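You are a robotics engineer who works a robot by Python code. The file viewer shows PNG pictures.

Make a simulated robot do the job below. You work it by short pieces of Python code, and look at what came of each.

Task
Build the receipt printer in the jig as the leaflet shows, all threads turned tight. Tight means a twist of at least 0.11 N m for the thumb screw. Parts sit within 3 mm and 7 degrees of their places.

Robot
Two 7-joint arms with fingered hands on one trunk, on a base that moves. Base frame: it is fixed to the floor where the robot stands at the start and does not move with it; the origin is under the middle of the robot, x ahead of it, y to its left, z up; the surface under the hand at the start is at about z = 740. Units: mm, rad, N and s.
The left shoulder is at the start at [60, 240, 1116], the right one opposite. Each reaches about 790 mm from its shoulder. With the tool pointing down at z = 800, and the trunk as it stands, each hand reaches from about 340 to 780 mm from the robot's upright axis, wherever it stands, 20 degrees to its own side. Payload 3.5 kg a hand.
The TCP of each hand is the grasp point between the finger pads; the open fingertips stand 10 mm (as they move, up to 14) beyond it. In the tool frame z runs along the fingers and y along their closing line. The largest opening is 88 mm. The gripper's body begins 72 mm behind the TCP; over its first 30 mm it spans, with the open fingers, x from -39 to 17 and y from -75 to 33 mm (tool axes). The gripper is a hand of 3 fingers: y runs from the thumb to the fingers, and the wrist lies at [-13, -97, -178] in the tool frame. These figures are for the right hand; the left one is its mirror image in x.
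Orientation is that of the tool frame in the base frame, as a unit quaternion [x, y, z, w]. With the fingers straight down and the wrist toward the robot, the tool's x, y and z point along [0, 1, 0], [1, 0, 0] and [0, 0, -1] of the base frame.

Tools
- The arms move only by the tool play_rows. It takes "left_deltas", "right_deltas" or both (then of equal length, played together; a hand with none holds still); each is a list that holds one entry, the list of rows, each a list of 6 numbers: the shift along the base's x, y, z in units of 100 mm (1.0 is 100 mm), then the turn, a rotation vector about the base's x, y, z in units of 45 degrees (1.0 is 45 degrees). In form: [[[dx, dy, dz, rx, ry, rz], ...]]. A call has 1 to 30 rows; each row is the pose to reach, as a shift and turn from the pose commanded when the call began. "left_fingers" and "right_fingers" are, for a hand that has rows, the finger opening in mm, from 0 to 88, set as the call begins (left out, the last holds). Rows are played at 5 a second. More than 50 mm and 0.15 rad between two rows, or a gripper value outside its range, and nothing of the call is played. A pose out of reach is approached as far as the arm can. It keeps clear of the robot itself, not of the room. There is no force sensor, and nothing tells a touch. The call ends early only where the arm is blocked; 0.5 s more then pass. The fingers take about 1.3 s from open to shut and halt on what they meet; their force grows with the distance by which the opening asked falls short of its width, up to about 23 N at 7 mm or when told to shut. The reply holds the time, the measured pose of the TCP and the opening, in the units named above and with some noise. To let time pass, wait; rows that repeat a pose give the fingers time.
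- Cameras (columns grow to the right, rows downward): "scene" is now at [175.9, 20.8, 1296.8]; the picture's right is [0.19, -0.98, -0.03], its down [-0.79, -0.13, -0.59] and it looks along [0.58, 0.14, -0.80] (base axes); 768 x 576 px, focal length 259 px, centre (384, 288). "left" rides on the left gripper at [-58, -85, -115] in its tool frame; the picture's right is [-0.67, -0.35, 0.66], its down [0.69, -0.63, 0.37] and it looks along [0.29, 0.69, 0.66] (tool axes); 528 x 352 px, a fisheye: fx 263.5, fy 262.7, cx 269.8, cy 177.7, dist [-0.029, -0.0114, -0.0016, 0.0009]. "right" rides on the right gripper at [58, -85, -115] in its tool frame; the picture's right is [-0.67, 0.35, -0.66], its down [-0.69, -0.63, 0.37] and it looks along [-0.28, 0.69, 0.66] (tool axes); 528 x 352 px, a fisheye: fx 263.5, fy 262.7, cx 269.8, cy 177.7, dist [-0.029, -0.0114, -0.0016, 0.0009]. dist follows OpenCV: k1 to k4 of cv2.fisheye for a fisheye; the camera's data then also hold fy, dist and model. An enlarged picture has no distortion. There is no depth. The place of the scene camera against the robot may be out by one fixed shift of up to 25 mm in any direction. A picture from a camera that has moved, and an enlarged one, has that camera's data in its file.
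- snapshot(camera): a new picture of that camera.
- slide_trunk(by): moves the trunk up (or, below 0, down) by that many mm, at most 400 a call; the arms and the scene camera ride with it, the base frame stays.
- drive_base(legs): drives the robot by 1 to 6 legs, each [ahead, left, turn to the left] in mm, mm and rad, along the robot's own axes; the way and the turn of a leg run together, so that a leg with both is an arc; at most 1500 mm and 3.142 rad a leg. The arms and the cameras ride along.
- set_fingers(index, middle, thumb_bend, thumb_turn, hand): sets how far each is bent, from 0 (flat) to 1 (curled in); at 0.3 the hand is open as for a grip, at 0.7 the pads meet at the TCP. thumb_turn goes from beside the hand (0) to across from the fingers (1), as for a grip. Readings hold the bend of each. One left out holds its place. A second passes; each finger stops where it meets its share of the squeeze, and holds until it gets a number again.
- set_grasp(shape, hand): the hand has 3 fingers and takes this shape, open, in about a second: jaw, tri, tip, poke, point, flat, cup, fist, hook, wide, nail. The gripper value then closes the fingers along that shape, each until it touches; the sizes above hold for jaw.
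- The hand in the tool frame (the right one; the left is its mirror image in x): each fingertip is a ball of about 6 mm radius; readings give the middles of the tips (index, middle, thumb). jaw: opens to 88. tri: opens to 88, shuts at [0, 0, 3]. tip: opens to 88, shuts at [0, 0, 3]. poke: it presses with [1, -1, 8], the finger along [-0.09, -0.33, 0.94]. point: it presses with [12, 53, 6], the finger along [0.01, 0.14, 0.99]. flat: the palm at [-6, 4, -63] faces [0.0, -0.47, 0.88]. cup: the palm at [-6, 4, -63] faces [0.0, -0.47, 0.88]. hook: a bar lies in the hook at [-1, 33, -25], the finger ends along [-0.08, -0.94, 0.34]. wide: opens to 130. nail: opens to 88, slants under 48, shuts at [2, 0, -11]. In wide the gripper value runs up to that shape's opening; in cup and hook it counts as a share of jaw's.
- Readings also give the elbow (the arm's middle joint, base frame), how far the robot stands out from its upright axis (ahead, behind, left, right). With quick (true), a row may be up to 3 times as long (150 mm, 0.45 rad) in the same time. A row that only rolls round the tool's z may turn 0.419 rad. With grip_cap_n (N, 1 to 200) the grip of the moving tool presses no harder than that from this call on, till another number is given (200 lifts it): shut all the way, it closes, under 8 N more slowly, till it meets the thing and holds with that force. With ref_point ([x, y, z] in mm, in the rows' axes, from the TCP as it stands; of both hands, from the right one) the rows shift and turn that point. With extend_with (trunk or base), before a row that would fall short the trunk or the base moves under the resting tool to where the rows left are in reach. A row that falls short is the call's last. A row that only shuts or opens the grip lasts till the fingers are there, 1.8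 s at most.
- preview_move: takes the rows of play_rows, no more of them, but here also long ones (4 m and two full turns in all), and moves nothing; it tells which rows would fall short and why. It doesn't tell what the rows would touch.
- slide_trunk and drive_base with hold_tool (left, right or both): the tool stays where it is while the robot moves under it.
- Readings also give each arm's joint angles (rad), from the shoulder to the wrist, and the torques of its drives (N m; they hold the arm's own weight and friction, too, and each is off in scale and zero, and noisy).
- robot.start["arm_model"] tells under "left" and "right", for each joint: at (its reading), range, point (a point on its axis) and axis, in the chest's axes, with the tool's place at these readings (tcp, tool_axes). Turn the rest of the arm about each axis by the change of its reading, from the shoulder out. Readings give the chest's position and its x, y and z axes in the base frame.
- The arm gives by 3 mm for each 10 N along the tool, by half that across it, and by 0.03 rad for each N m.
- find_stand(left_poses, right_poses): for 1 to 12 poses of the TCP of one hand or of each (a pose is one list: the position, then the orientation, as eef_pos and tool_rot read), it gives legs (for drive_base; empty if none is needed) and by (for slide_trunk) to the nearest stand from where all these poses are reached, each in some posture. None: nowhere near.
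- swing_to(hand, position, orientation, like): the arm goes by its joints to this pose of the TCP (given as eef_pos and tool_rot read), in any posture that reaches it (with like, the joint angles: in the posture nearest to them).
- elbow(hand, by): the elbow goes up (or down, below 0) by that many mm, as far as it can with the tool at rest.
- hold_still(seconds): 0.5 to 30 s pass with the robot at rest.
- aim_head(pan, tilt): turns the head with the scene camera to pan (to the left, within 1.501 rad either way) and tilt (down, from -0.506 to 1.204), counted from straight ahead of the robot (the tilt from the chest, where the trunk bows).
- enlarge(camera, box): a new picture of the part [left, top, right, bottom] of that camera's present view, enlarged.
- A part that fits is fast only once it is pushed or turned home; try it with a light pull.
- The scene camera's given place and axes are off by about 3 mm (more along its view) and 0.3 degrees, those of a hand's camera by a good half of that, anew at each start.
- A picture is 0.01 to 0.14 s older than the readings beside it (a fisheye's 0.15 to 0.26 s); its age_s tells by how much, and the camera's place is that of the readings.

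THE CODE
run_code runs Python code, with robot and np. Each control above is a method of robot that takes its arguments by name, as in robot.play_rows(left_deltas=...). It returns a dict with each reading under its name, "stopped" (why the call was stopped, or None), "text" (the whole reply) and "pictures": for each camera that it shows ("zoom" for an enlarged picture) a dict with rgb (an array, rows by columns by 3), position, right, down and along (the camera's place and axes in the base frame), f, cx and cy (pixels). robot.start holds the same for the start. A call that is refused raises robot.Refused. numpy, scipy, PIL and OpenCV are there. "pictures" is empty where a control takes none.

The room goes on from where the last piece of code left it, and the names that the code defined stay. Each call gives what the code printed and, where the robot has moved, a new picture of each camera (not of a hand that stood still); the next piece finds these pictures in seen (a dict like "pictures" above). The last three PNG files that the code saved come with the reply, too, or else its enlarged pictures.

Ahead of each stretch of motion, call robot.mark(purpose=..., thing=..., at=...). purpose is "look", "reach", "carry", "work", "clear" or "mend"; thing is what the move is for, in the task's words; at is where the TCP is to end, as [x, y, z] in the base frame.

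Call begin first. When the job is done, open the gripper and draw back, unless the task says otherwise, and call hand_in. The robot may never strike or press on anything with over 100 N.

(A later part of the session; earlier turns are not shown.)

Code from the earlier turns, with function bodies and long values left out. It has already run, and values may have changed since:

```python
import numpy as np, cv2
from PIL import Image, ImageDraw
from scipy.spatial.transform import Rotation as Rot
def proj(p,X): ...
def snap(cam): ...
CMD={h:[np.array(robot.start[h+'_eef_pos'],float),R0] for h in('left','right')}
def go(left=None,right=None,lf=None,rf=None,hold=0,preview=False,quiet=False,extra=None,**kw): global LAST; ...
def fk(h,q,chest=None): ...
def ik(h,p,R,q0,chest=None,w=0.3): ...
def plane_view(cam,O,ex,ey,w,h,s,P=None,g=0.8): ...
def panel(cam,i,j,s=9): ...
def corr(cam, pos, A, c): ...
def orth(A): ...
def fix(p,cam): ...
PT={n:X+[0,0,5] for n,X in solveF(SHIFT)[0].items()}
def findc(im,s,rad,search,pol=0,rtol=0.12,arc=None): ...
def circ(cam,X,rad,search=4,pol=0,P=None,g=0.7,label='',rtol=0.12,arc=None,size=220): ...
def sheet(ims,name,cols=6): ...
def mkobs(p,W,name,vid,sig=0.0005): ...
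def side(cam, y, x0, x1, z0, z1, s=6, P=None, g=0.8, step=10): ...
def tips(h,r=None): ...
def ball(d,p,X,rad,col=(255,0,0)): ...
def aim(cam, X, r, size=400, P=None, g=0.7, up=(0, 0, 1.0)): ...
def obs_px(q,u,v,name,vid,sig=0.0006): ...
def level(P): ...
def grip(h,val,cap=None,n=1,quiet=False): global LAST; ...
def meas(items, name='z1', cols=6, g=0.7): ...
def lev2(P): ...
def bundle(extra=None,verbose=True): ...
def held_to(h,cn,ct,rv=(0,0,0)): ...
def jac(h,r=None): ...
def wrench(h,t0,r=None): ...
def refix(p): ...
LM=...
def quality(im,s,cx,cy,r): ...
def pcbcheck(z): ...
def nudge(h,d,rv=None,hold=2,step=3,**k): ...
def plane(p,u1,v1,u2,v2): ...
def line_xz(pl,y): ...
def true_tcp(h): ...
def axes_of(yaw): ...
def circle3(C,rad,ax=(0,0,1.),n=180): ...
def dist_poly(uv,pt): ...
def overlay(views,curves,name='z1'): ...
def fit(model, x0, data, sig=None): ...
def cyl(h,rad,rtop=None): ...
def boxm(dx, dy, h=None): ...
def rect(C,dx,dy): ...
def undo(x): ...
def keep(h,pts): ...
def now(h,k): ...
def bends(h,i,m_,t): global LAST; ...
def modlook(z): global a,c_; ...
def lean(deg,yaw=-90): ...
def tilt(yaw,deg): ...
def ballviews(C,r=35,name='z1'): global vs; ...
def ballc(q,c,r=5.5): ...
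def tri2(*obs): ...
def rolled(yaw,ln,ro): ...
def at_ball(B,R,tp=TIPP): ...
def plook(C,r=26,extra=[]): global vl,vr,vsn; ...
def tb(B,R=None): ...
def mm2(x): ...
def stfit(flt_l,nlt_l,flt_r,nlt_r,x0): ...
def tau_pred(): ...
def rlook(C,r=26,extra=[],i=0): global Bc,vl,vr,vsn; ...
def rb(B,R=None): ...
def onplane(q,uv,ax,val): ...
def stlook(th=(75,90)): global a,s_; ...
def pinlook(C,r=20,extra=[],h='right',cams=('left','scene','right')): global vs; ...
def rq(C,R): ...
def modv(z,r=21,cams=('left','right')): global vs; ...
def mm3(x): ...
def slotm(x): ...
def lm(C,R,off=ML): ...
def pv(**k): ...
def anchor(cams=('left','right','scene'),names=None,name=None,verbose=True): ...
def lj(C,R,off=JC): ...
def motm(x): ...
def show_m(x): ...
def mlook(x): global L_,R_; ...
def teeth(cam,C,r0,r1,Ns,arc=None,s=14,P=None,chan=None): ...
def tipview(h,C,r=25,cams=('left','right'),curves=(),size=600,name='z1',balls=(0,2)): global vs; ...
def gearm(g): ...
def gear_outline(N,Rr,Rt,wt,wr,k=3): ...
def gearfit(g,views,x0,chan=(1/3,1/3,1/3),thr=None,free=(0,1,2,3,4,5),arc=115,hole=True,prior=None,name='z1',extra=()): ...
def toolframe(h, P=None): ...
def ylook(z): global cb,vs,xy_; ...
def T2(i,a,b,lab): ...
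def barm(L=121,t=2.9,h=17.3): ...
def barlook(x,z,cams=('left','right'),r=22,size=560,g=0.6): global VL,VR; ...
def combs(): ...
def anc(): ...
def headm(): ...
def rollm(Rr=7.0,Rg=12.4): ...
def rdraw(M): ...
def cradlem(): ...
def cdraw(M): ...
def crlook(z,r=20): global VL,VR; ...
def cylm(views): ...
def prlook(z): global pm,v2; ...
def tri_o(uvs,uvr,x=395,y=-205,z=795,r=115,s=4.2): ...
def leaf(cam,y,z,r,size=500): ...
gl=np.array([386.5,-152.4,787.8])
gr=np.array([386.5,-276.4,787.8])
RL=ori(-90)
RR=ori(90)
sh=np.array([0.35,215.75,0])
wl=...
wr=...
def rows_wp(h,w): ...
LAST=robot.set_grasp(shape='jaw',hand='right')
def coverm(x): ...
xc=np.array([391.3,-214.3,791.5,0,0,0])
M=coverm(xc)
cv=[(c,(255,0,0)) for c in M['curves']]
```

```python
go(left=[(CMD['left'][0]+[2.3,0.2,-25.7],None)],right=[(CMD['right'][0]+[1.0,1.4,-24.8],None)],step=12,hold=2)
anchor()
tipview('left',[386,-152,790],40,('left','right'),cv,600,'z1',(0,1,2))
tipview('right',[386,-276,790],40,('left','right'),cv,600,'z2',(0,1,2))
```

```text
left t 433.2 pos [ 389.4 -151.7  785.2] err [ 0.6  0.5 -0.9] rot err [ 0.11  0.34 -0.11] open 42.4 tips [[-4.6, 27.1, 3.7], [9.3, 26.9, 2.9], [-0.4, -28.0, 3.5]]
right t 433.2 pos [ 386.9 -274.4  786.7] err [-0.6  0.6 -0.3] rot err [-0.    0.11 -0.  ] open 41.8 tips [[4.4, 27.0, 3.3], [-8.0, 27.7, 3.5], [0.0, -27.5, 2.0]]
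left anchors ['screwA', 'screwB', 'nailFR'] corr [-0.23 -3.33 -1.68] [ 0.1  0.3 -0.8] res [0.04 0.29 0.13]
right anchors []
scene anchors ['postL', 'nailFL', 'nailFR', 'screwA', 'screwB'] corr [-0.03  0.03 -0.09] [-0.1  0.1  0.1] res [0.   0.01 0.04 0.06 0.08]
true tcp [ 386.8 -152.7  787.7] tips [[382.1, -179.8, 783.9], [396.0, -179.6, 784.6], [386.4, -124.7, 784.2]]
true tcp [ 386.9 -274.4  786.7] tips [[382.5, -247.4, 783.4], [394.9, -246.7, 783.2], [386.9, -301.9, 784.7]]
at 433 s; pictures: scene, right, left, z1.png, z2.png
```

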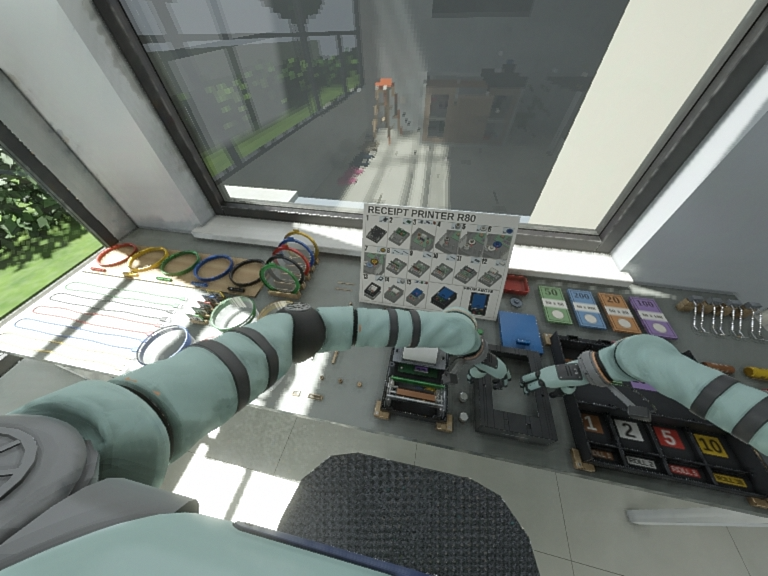

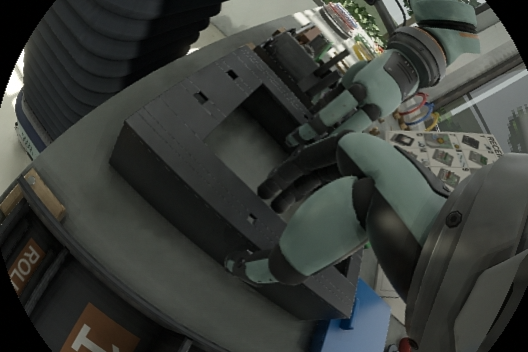

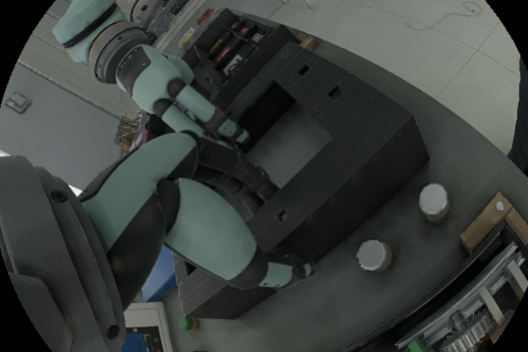

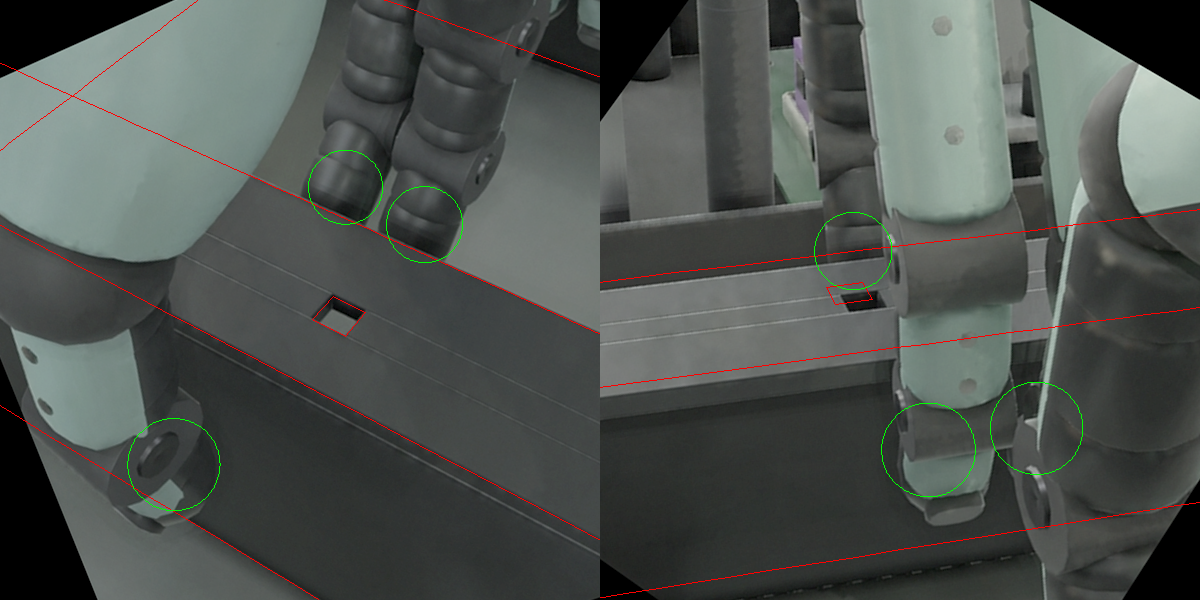

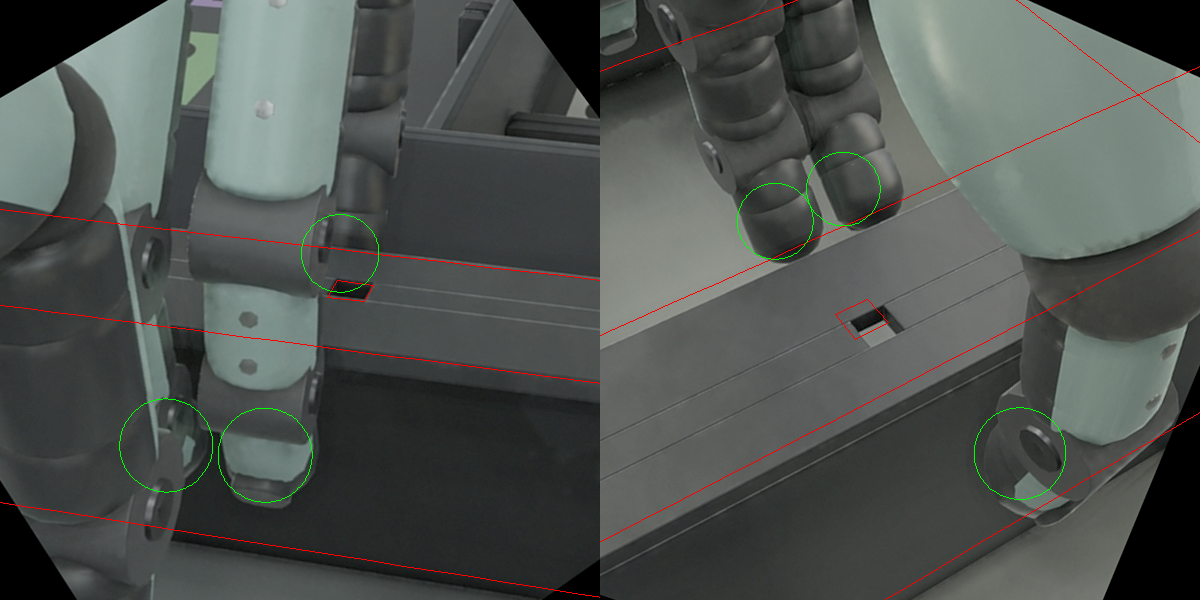

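```python
go(left=[(CMD['left'][0],None)],right=[(CMD['right'][0]+[0.6,-1.8,0],None)],lf=0,rf=0,n=1,hold=4,extra=dict(grip_cap_n=6))
t0L=LAST['left_joint torques']; t0R=LAST['right_joint torques']
anchor()
tipview('left',[386,-152,790],40,('left','right'),cv,600,'z1',(0,1,2))
tipview('right',[386,-276,790],40,('left','right'),cv,600,'z2',(0,1,2))
```

```text
left t 434.7 pos [ 389.7 -151.6  784.9] err [ 0.9  0.6 -1.2] rot err [0.23 0.23 0.  ] open 19.3 tips [[-4.6, 14.6, 4.2], [8.8, 13.6, 3.1], [-0.2, -16.4, 2.0]]
right t 434.7 pos [ 389.2 -276.6  786.6] err [ 1.1  0.2 -0.4] rot err [-0.11  0.11 -0.  ] open 22.0 tips [[5.4, 17.4, 3.4], [-9.0, 15.5, 2.9], [0.6, -16.8, 1.8]]
left anchors ['screwA', 'screwB', 'nailFR'] corr [-0.39 -3.49 -1.81] [ 0.1  0.3 -0.8] res [0.05 0.31 0.13]
right anchors []
scene anchors ['postL', 'nailFL', 'nailFR', 'screwA', 'screwB'] corr [-0.04  0.07  0.03] [-0.1 -0.   0.2] res [0.01 0.01 0.03 0.06 0.04]
true tcp [ 387.  -152.7  787.6] tips [[382.4, -167.3, 783.4], [395.8, -166.3, 784.4], [386.8, -136.3, 785.7]]
true tcp [ 389.2 -276.6  786.6] tips [[383.8, -259.2, 783.2], [398.2, -261.1, 783.7], [388.6, -293.4, 784.8]]
at 435 s; pictures: scene, right, left, z1.png, z2.png
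```

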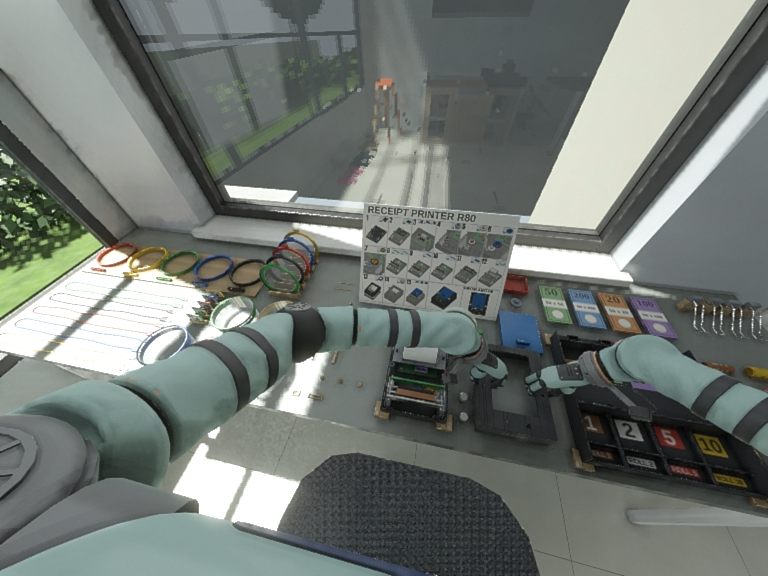

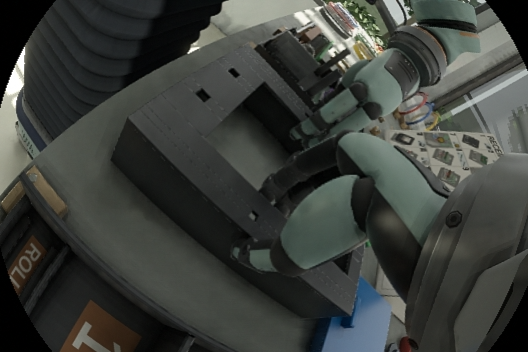

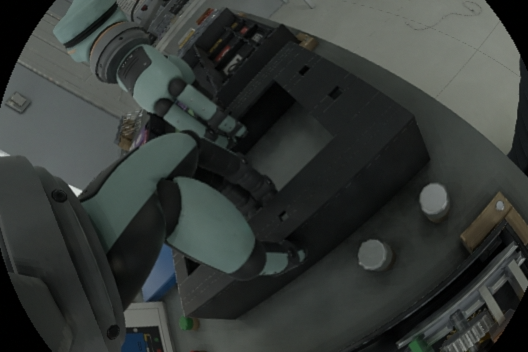

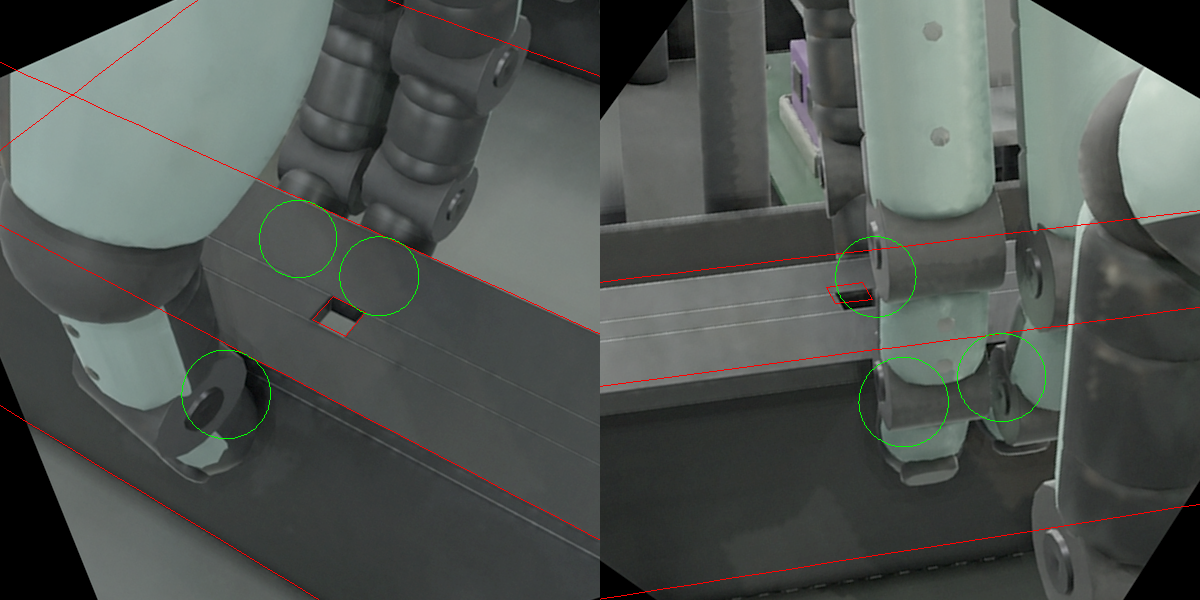

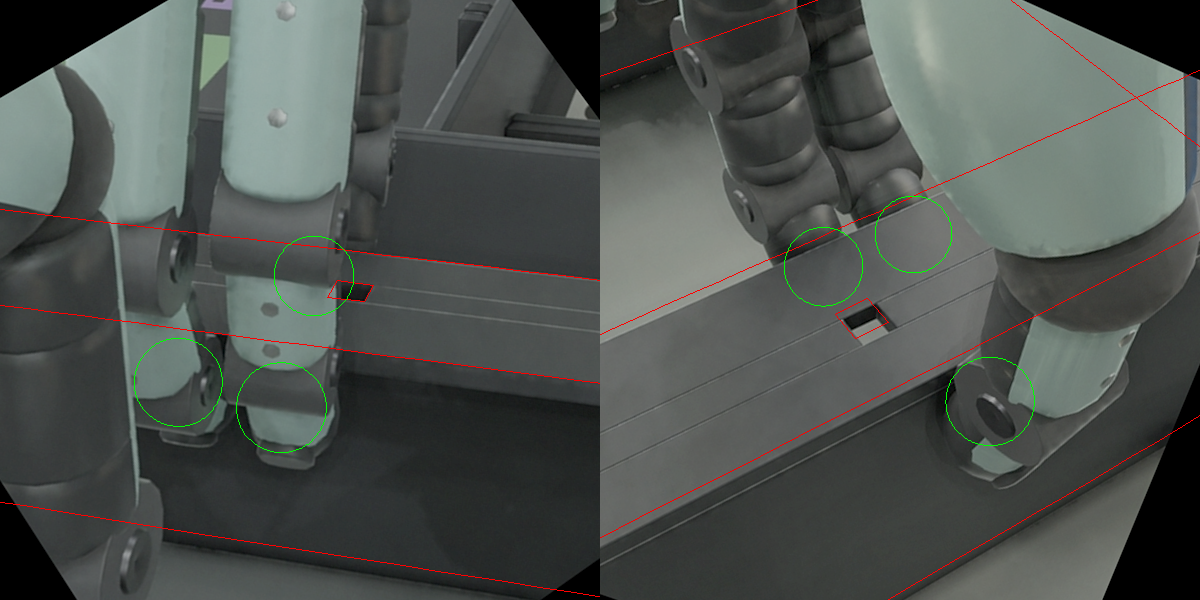

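```python
robot.mark(purpose='carry',thing='cover',at=(gl+sh+[0,0,29]).tolist())
def both(ds,**k):
    return go(left=[(CMD['left'][0]+np.array(d,float),None) for d in ds],right=[(CMD['right'][0]+np.array(d,float),None) for d in ds],**k)
both([[0,0,102]],step=18,hold=2)
anchor()
print(wrench('left',t0L)[1],wrench('right',t0R)[1])
xc1=xc+[0,0,102,0,0,0]
M=coverm(xc1); cv=[(c,(255,0,0)) for c in M['curves']]
VA=[aim(c,xc1[:3]-[0,0,20],125,780,g=0.6) for c in('left','right')]
overlay(VA,cv,'z1'); overlay([aim('scene',xc1[:3]-[0,0,20],140,900,g=0.6)],cv,'z2')
```

```text
left t 436.8 pos [ 388.6 -152.1  888.8] err [-0.2  0.1  0.7] rot err [0.23 0.23 0.11] open 19.0 tips [[-4.9, 14.9, 3.5], [9.0, 13.8, 3.0], [-0.3, -16.3, 2.4]]
right t 436.8 pos [ 387.9 -276.7  888.8] err [-0.2  0.1 -0.2] rot err [-0.11  0.11 -0.  ] open 20.9 tips [[5.6, 16.2, 3.7], [-8.9, 13.8, 2.4], [0.6, -16.8, 1.8]]
left anchors ['postR', 'screwA', 'screwB'] corr [ 2.19 -1.31 -0.1 ] [ 0.3  0.1 -1.1] res [0.06 0.02 0.08]
right anchors ['postL', 'nailFR', 'screwA'] corr [-0.51 -0.68 -0.15] [ 0.8 -0.7  0.2] res [0.01 0.02 0.05]
scene anchors ['postL', 'postR', 'nailBR', 'nailFL', 'nailFR', 'screwA', 'screwB'] corr [-0.16  0.18 -0.15] [ 0.2  0.  -0.1] res [0.1  0.12 0.08 0.02 0.07 0.04 0.13]
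[-1.2 -0.5 -2.4] [-0.9  0.2 -0.5]
at 437 s; pictures: scene, right, left, z1.png, z2.png
```

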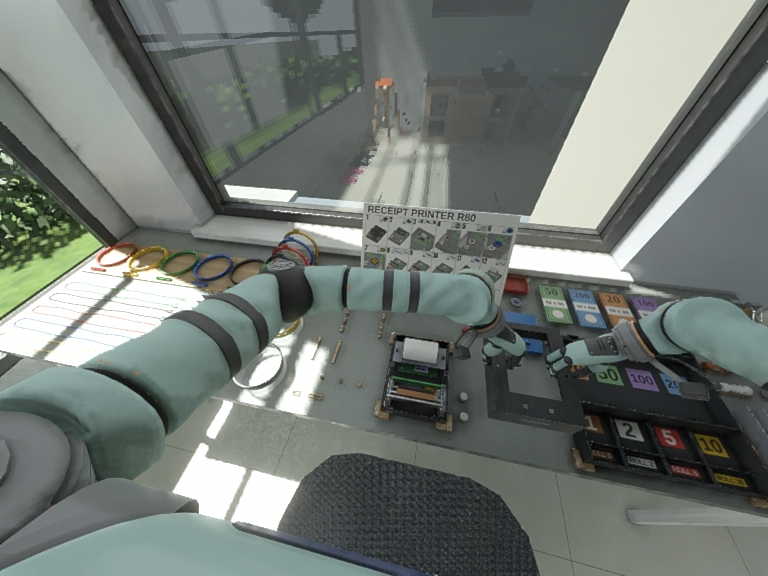

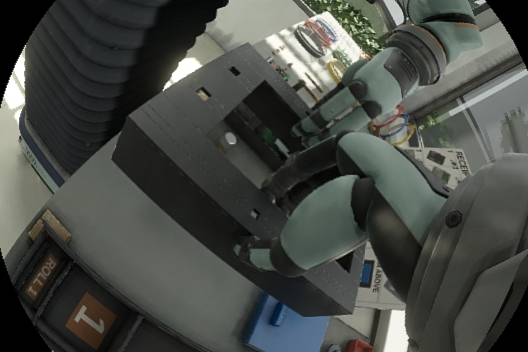

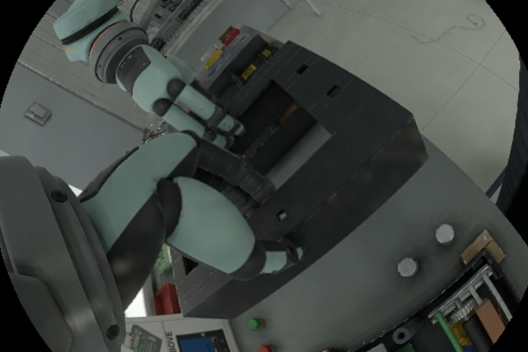

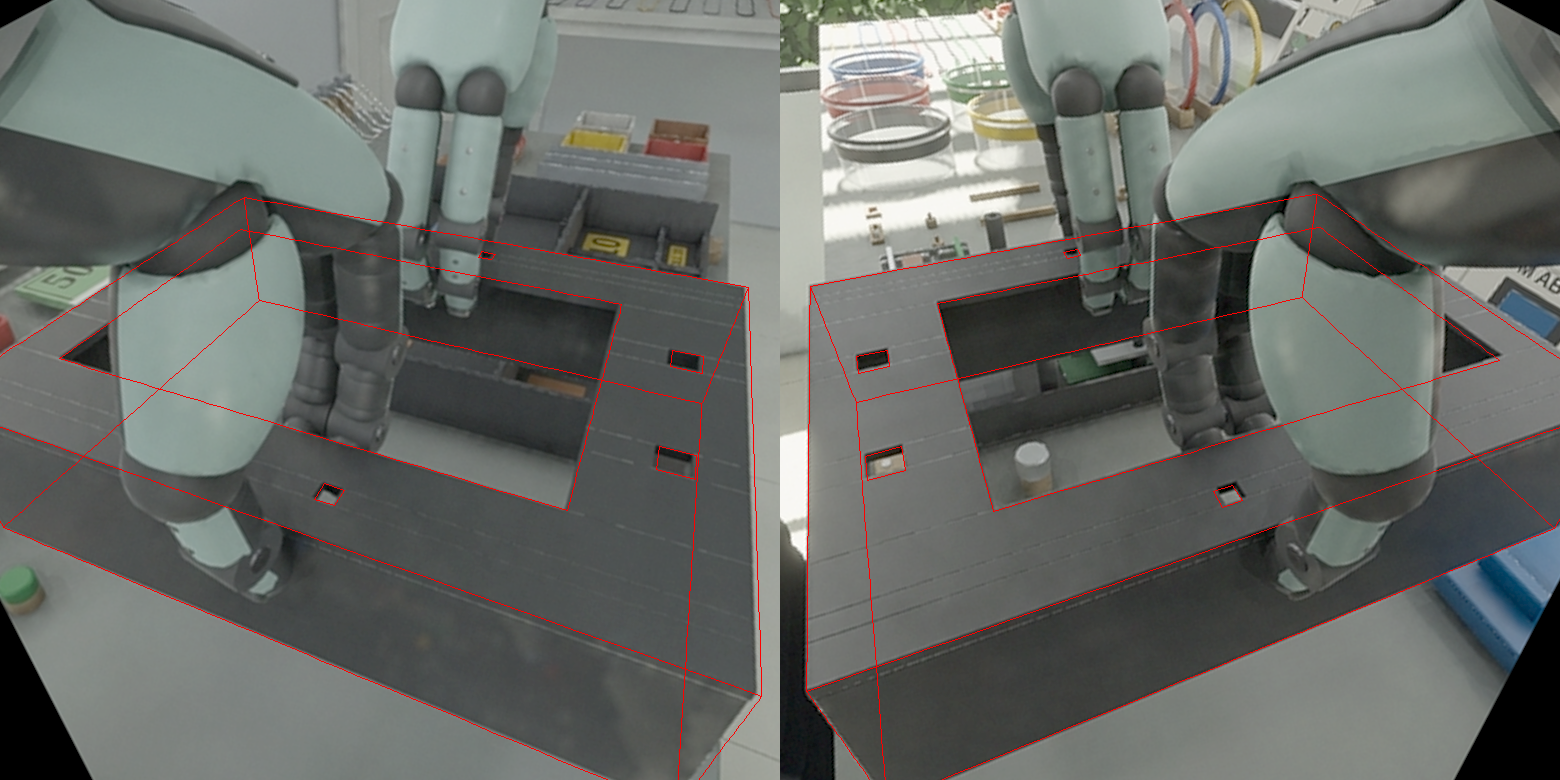

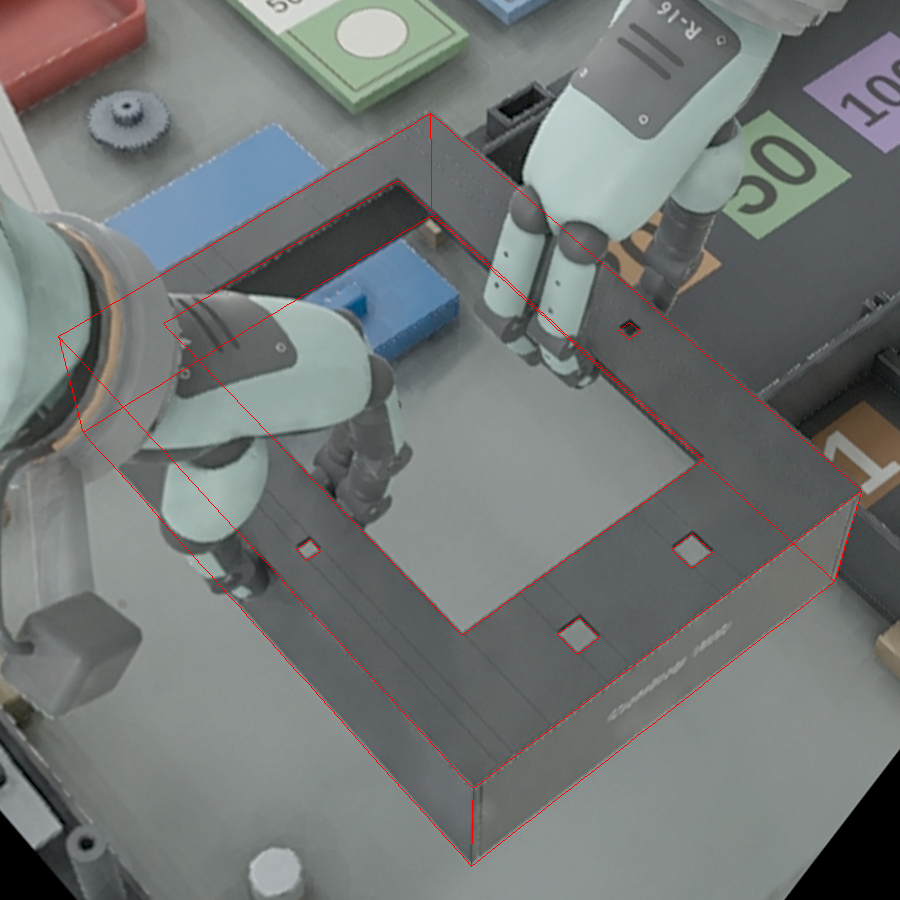

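```python
both([[0.2,215.7,0],[0.2,215.7,-22]],step=28,blend=10,hold=2)
PT['nailBL']=np.array([498.8,82.3,756.33]); LM['nailBL']=(2.5,-1)
anchor(names=['nailBR','nailFL','nailFR','screwA','screwB','postL','postR'])
print(wrench('left',t0L)[1],wrench('right',t0R)[1])
xc2=np.array([391.5,1.45,871.5,0,0,0])
M=coverm(xc2); cv=[(c,(255,0,0)) for c in M['curves']]
VA=[aim(c,xc2[:3]-[0,0,40],125,780,g=0.6) for c in('left','right')]
overlay(VA,cv,'z1'); overlay([aim('scene',xc2[:3]-[0,0,40],140,900,g=0.6)],cv,'z2')
```

```text
left t 439.3 pos [389.4  65.3 866.1] err [ 0.4  1.8 -0. ] rot err [0.11 0.34 0.11] open 18.9 tips [[-4.9, 14.9, 3.5], [9.0, 13.8, 3.0], [-0.2, -16.2, 2.4]]
right t 439.3 pos [389.5 -61.6 868.2] err [ 1.2 -0.5  1.2] rot err [-0.11  0.11 -0.  ] open 21.4 tips [[3.8, 16.0, 3.1], [-8.6, 12.2, 2.8], [0.6, -16.8, 1.8]]
left anchors ['postR', 'nailFL'] corr [ 0.53 -2.46 -1.76] [ 0.2  0.7 -2. ] res [0.04 0.07]
right anchors ['postL', 'nailBR', 'nailFR', 'screwA', 'screwB'] corr [-1.21 -1.77  0.98] [ 0.2 -1.4  0.9] res [0.17 0.1  0.09 0.08 0.23]
scene anchors ['nailFL', 'nailFR', 'screwA', 'screwB'] corr [0.04 0.12 0.11] [-0.1  0.1  0.1] res [0.02 0.03 0.03 0.06]
[ 0.1 -2.6 -4.1] [-1.6 -5.4  0.6]
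at 439 s; pictures: scene, right, left, z1.png, z2.png
```

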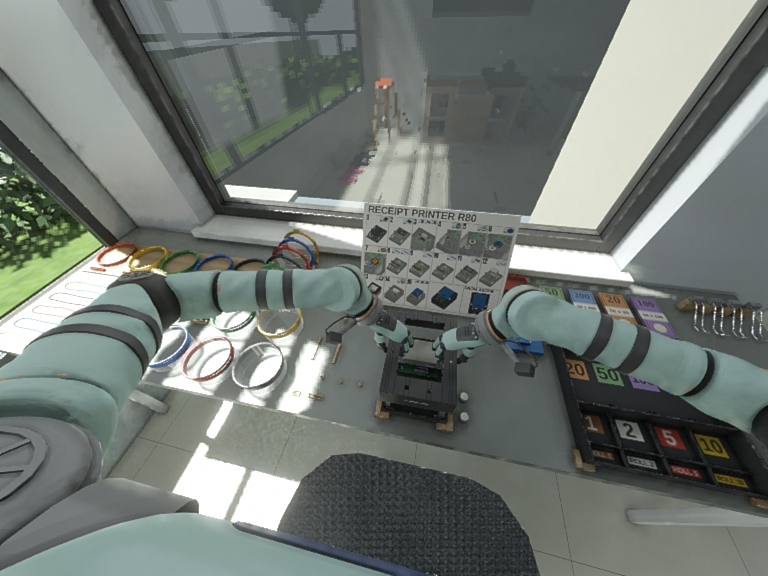

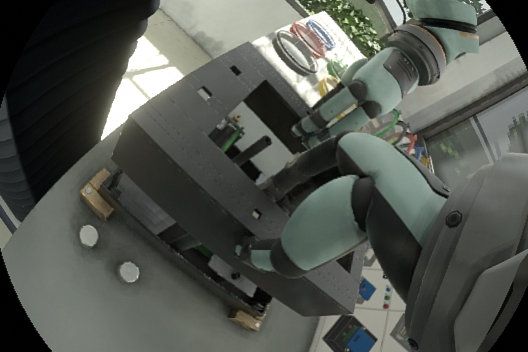

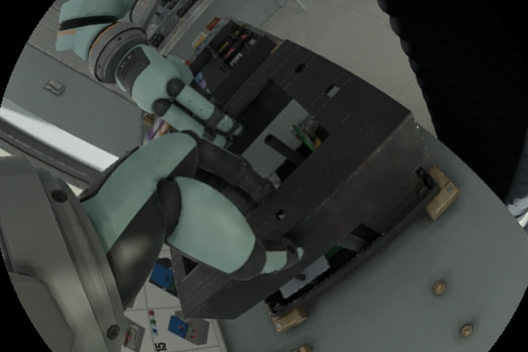

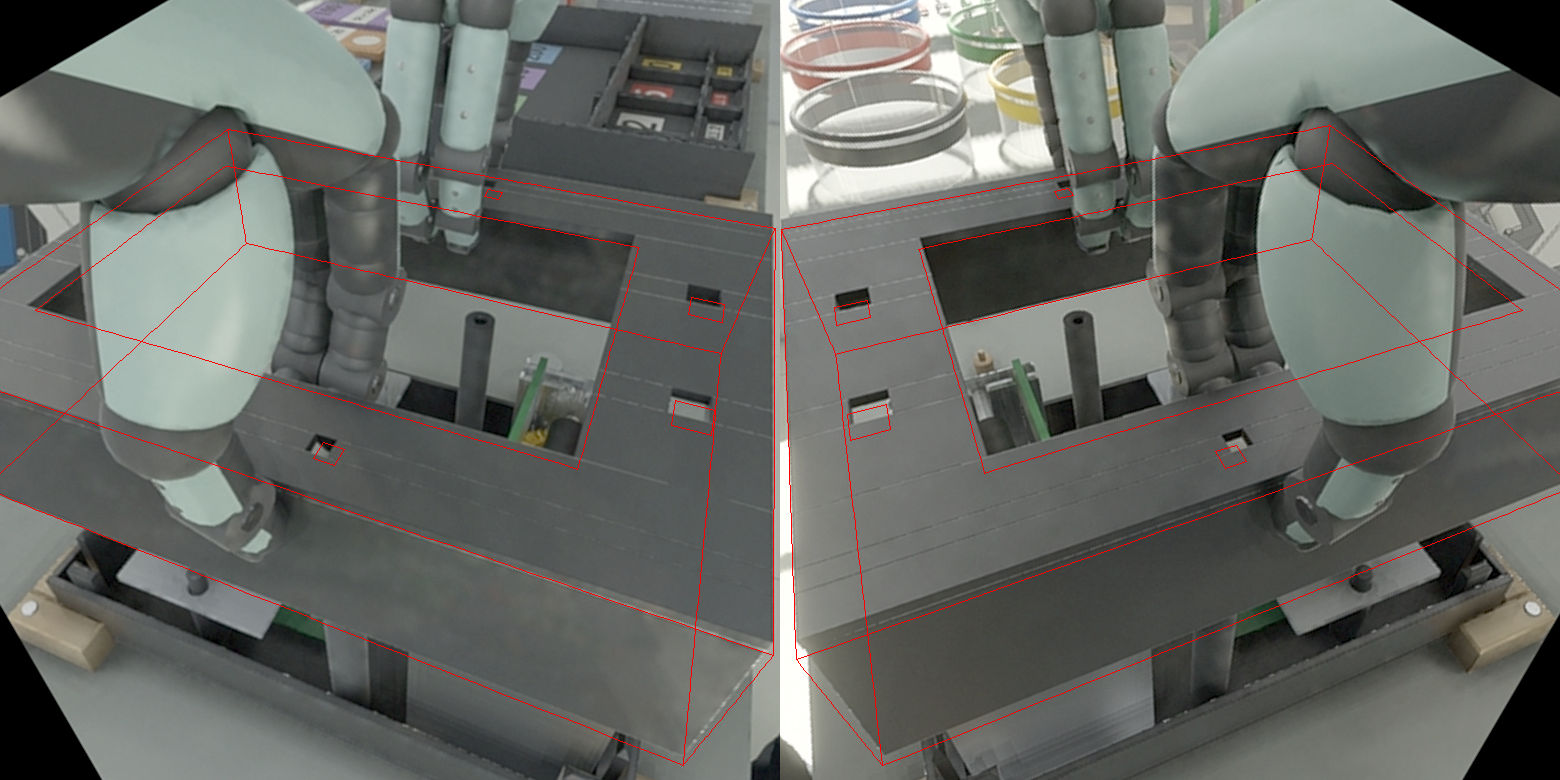

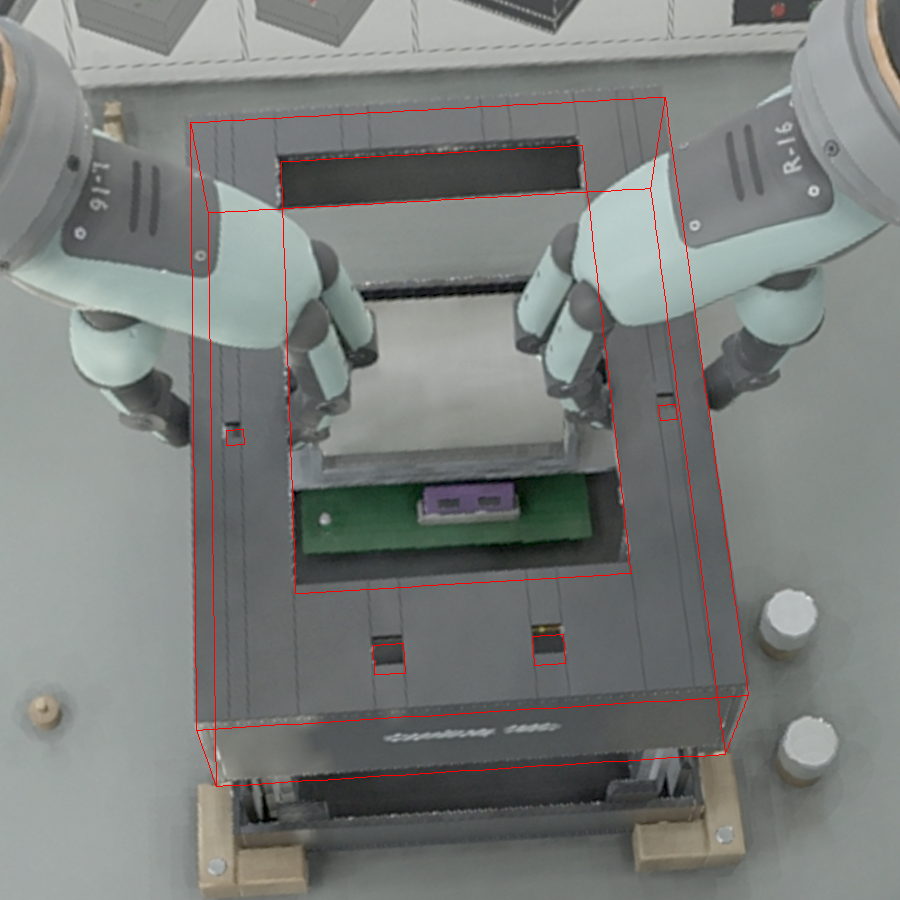

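```python
NN=['nailBR','nailFL','nailFR','nailBL','screwA','screwB','postL','postR']
anchor(names=NN)
CF=[('left','sL'),('left','bL'),('left','bR'),('left','FLb'),('left','wBL'),('right','sR'),('right','bR'),('right','bL'),('right','FRb'),('right','wBR'),('scene','sL'),('scene','sR'),('scene','bL'),('scene','bR'),('scene','BRt')]
def covview(x,CF=CF,r=10,size=300,cols=5,name='z1'):
    global CVs
    M=coverm(x); P={c:snap(c) for c in('left','right','scene')}; CVs=[]; ims=[]
    for c,k in CF:
        q=aim(c,M[k],r,size,P[c],g=0.55); CVs.append(q); a=q['rgb'].astype(float); lo,hi=np.percentile(a,[0.5,99.5]); I=Image.fromarray(np.clip((a-lo)/(hi-lo+1e-6)*230+10,0,255).astype(np.uint8)); d=ImageDraw.Draw(I)
        for cv_ in M['curves']: d.line([tuple(u) for u in proj(q,cv_)],fill=(255,0,0))
        d.text((3,3),'%d %s %s'%(len(ims),c,k),fill=(255,255,0)); ims.append(np.array(I))
    sheet(ims,name,cols)
xc2=np.array([393,1.45,874.5,0,0,0]); covview(xc2)
```

```text
left anchors ['postR', 'nailBL', 'nailFL'] corr [ 0.36 -2.74 -1.85] [-0.6  0.9 -0.7] res [0.1  0.09 0.16]
right anchors ['postL', 'nailBR', 'screwA', 'screwB', 'nailFR'] corr [-1.2  -1.77  0.97] [ 0.3 -1.4  0.9] res [0.17 0.1  0.08 0.23 0.09]
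scene anchors ['nailFL', 'nailFR', 'screwA', 'screwB'] corr [0.03 0.12 0.11] [-0.1  0.1  0.1] res [0.02 0.03 0.03 0.06]
at 439 s; pictures: z1.png
```

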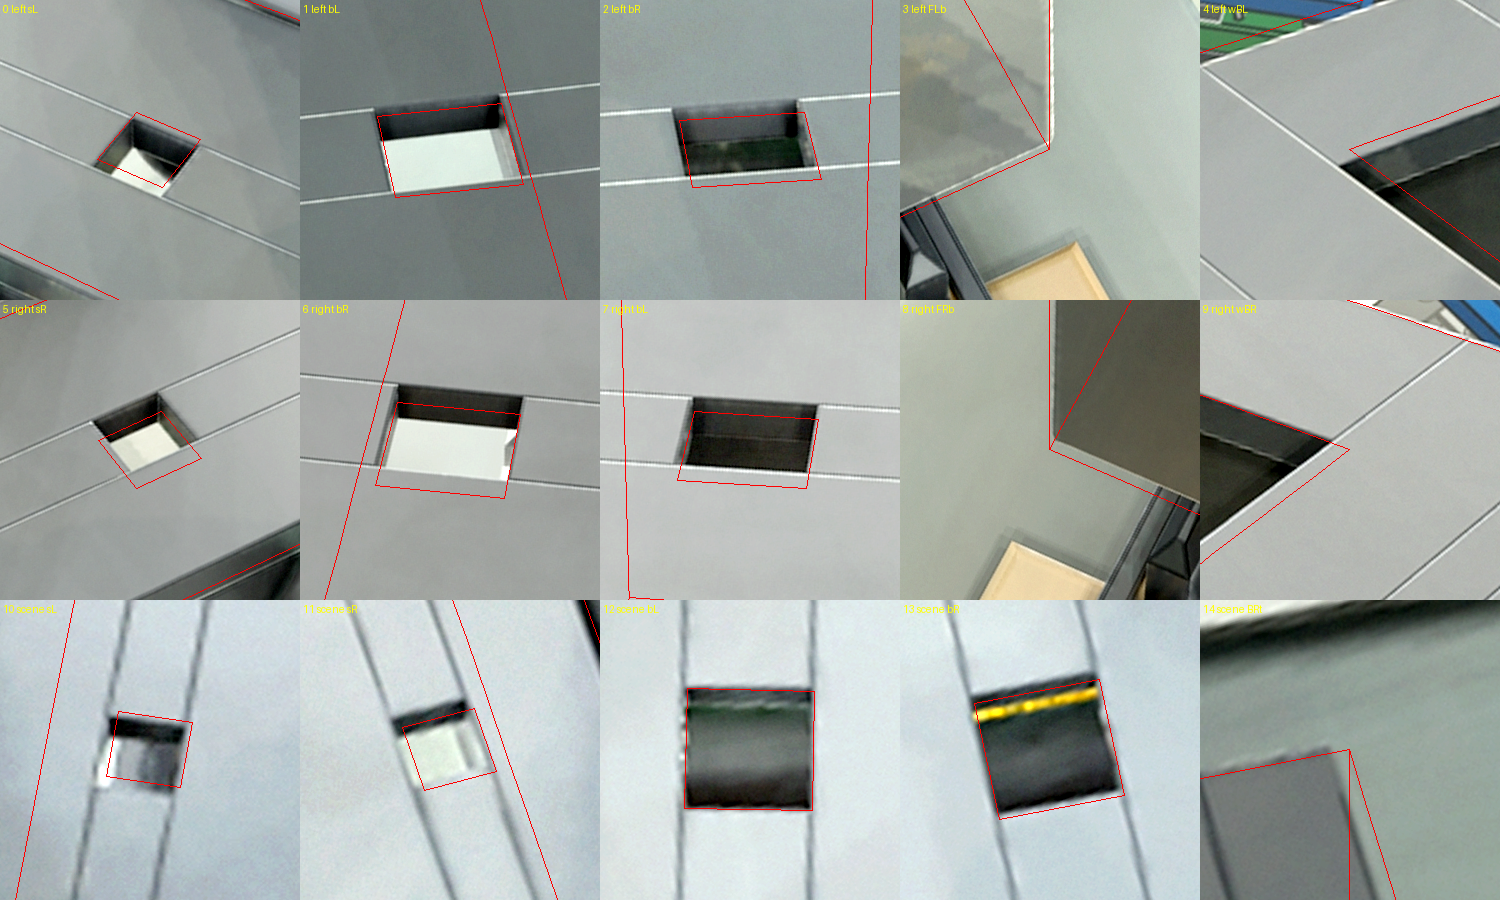

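```python
def covfit(x,offs):
    data=[(CVs[i],CF[i][1],[(149.5+o[0],149.5+o[1])]) for i,o in enumerate(offs) if o is not None]
    return fit(coverm,x,data,np.array([3,3,3,2,2,2.]))
xc2=covfit(xc2,[(-3,6),(-3,-7),(-7,-10),(0,-1),(-13,16),(-4,-18),(2,-18),(0,-14),(3,-9),(-15,-10),(-9,5),(-8,-6),(-1,-1),(-3,-6),(-14,-3)])
M=coverm(xc2); print({k:M[k].round(1) for k in('FLb','FRb','BLb','BRb','sL','sR')})
print(true_tcp('left'),true_tcp('right'))
```

```text
fit [393.04   2.1  874.86  -0.49   0.35   0.2 ] res px [ 1.  2.  4.  2.  6. -1.  6. -6.  2. -4.  3.  1.  1.  3.  0.  2. -4. -0.  5.  1. -0. -3. -2. -2. -4. -2. -3. -1. -2. -1.  0.  0.  0. -0.  0.  0.]
{'FLb': array([292.5,  76.3, 823.4]), 'FRb': array([293. , -73.7, 824.7]), 'BLb': array([492.5,  77. , 822.2]), 'BRb': array([493. , -73. , 823.5]), 'sL': array([380.8,  65.1, 874.4]), 'sR': array([381.3, -60.9, 875.5])}
[386.71415832  65.09601465 867.98815636] [387.57121693 -60.27976164 867.281329  ]
at 439 s; pictures: none, as the robot has not moved
```

```python
def cov_to(x,cb_t,eul_t=(0,0,-0.08),k=1.0,**kw):
    M=coverm(x); dR=Rot.from_rotvec(k*(Rot.from_euler('xyz',eul_t,degrees=True)*Rot.from_euler('xyz',x[3:],degrees=True).inv()).as_rotvec())
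    W={}
    for h in('left','right'):
        p,R=CMD[h]; ct=np.array(cb_t,float); ct[:2]=M['cb'][:2]+k*(ct[:2]-M['cb'][:2]); pn=ct+dR.apply(p-M['cb']); print(h,(pn-p).round(2))
        W[h]=[(np.r_[pn[:2],p[2]+0.35*(pn[2]-p[2])],dR*R),(pn,dR*R)]
    return go(**W,**kw)
cov_to(xc2,[391.5,1.5,781],k=0.9,step=12,blend=4,hold=2)
t0L=LAST['left_joint torques']; t0R=LAST['right_joint torques']
anchor(names=NN)
xc3=np.array([391.5,1.5,832.4,0,0,-0.08]); covview(xc3)
```

```text
left [ -1.07  -0.46 -42.01]
right [ -1.63  -0.46 -42.98]
left t 441.8 pos [388.   63.  822.9] err [ 0.1 -0.  -1.2] rot err [-0.1   0.09  0.26] open 16.6 tips [[-4.9, 14.9, 3.5], [8.6, 11.5, 3.3], [0.0, -16.0, 2.9]]
right t 441.8 pos [386.1 -62.4 824.4] err [-0.6 -0.8  0.4] rot err [-0.22 -0.03  0.14] open 21.4 tips [[3.8, 16.0, 3.1], [-8.6, 12.2, 2.8], [0.6, -16.8, 1.8]]
left anchors ['nailFL', 'nailBL'] corr [ 0.06 -1.63 -1.73] [-0.2  0.  -1.2] res [0.05 0.03]
right anchors ['nailBR', 'nailFR', 'screwA', 'screwB'] corr [ 0.22 -1.8   0.1 ] [ 1.4  0.  -1.1] res [0.05 0.05 0.09 0.25]
scene anchors ['nailFL', 'nailFR', 'screwA', 'screwB'] corr [-0.02  0.13  0.14] [-0.1 -0.   0.2] res [0.02 0.04 0.03 0.09]
at 442 s; pictures: scene, right, left, z1.png
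```

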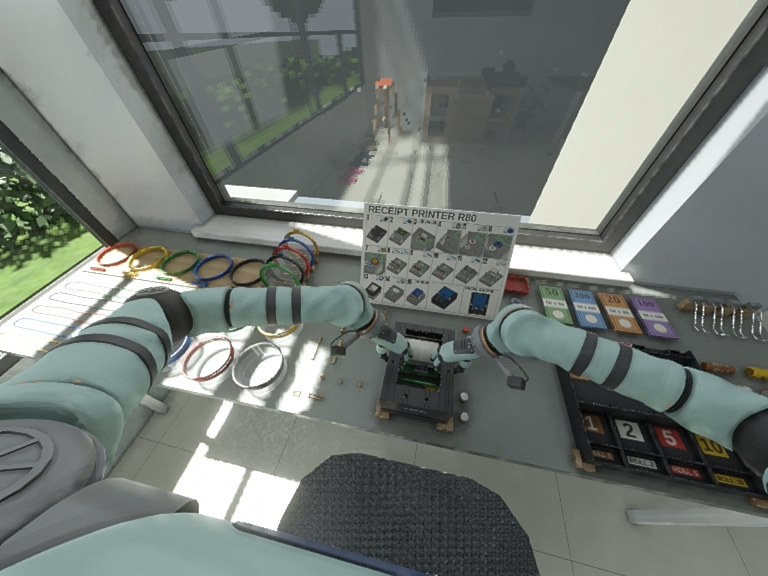

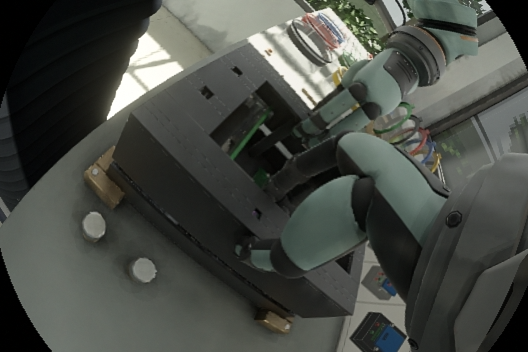

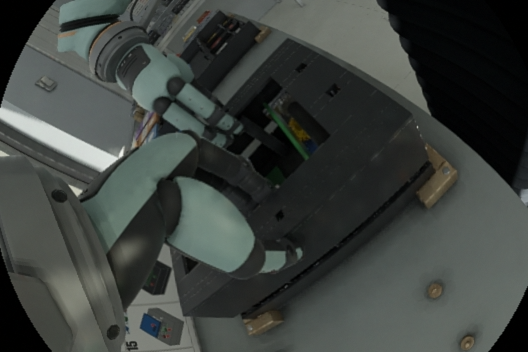

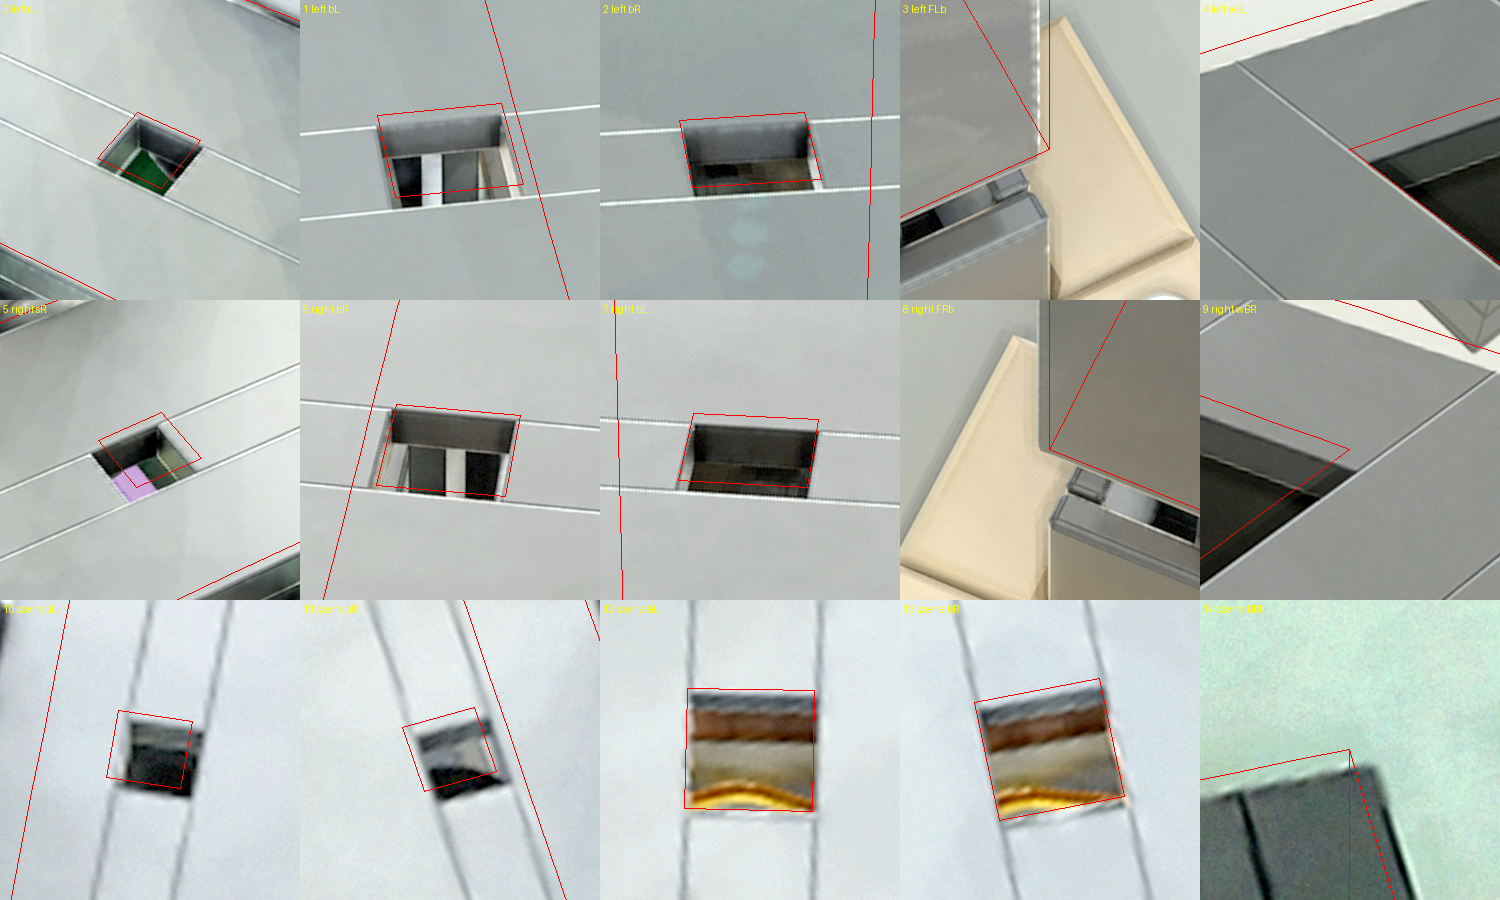

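```python
xc3=covfit(xc3,[(2,8),(1,12),(2,10),(-11,6),(20,14),(-5,14),(-4,6),(0,12),(-9,0),(8,22),(11,10),(14,10),(3,5),(3,6),(27,14)])
M=coverm(xc3); print({k:M[k].round(1) for k in('FLb','FRb','BLb','BRb','sL','sR','cb')})
```

```text
fit [391.31   0.72 831.33  -0.5    0.17  -0.56] res px [-1. -0. -1. -1.  3. -3.  4.  1. -3.  0.  1.  1. -2.  2. -0.  2. -7.  0.  5. -0. -0. -3. -1. -0. -2.  0. -1.  2. -1. -3. -0. -1. -1. -1.  0. -0.]
{'FLb': array([291.9,  76.2, 779.6]), 'FRb': array([290.4, -73.7, 780.9]), 'BLb': array([491.9,  74.3, 779. ]), 'BRb': array([490.4, -75.7, 780.3]), 'sL': array([379.9,  63.8, 830.8]), 'sR': array([378.7, -62.2, 831.9]), 'cb': array([391.2,   0.3, 779.9])}
at 442 s; pictures: none, as the robot has not moved
```

```python
cov_to(xc3,[391.5,1.5,778.3],k=0.85,n=2,blend=0,ease=False,hold=2)
anchor(names=NN)
xc4=np.array([391.5,1.5,829.7,0,0,-0.08]); covview(xc4)
print(wrench('left',t0L)[1],wrench('right',t0R)[1])
```

```text
left [-0.26  0.69 -1.17]
right [ 0.62  0.69 -2.1 ]
left t 442.7 pos [386.8  64.6 824. ] err [-0.9  0.9  1.1] rot err [-0.07  0.   -0.04] open 16.9 tips [[-4.9, 14.9, 3.5], [8.6, 11.5, 3.3], [-1.2, -16.9, 3.4]]
right t 442.7 pos [387.1 -60.5 822.1] err [-0.2  0.4  0.2] rot err [-0.18 -0.11 -0.38] open 19.8 tips [[3.8, 15.3, 2.6], [-8.6, 12.2, 2.8], [-0.6, -17.3, 2.7]]
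left anchors ['nailBL'] corr [ 0.32 -1.02  0.59] [ 0.9  0.3 -0.1] res [0.02]
right anchors ['nailBR', 'nailFR', 'screwA', 'screwB'] corr [ 0.   -1.1   1.56] [0.7 0.  0.5] res [0.02 0.03 0.1  0.17]
scene anchors ['nailFL', 'nailFR', 'screwA', 'screwB'] corr [0.   0.14 0.19] [-0.1 -0.   0.1] res [0.02 0.03 0.03 0.07]
[0.  0.9 0. ] [-1.1 -1.9  2.5]
at 443 s; pictures: scene, z1.png
```

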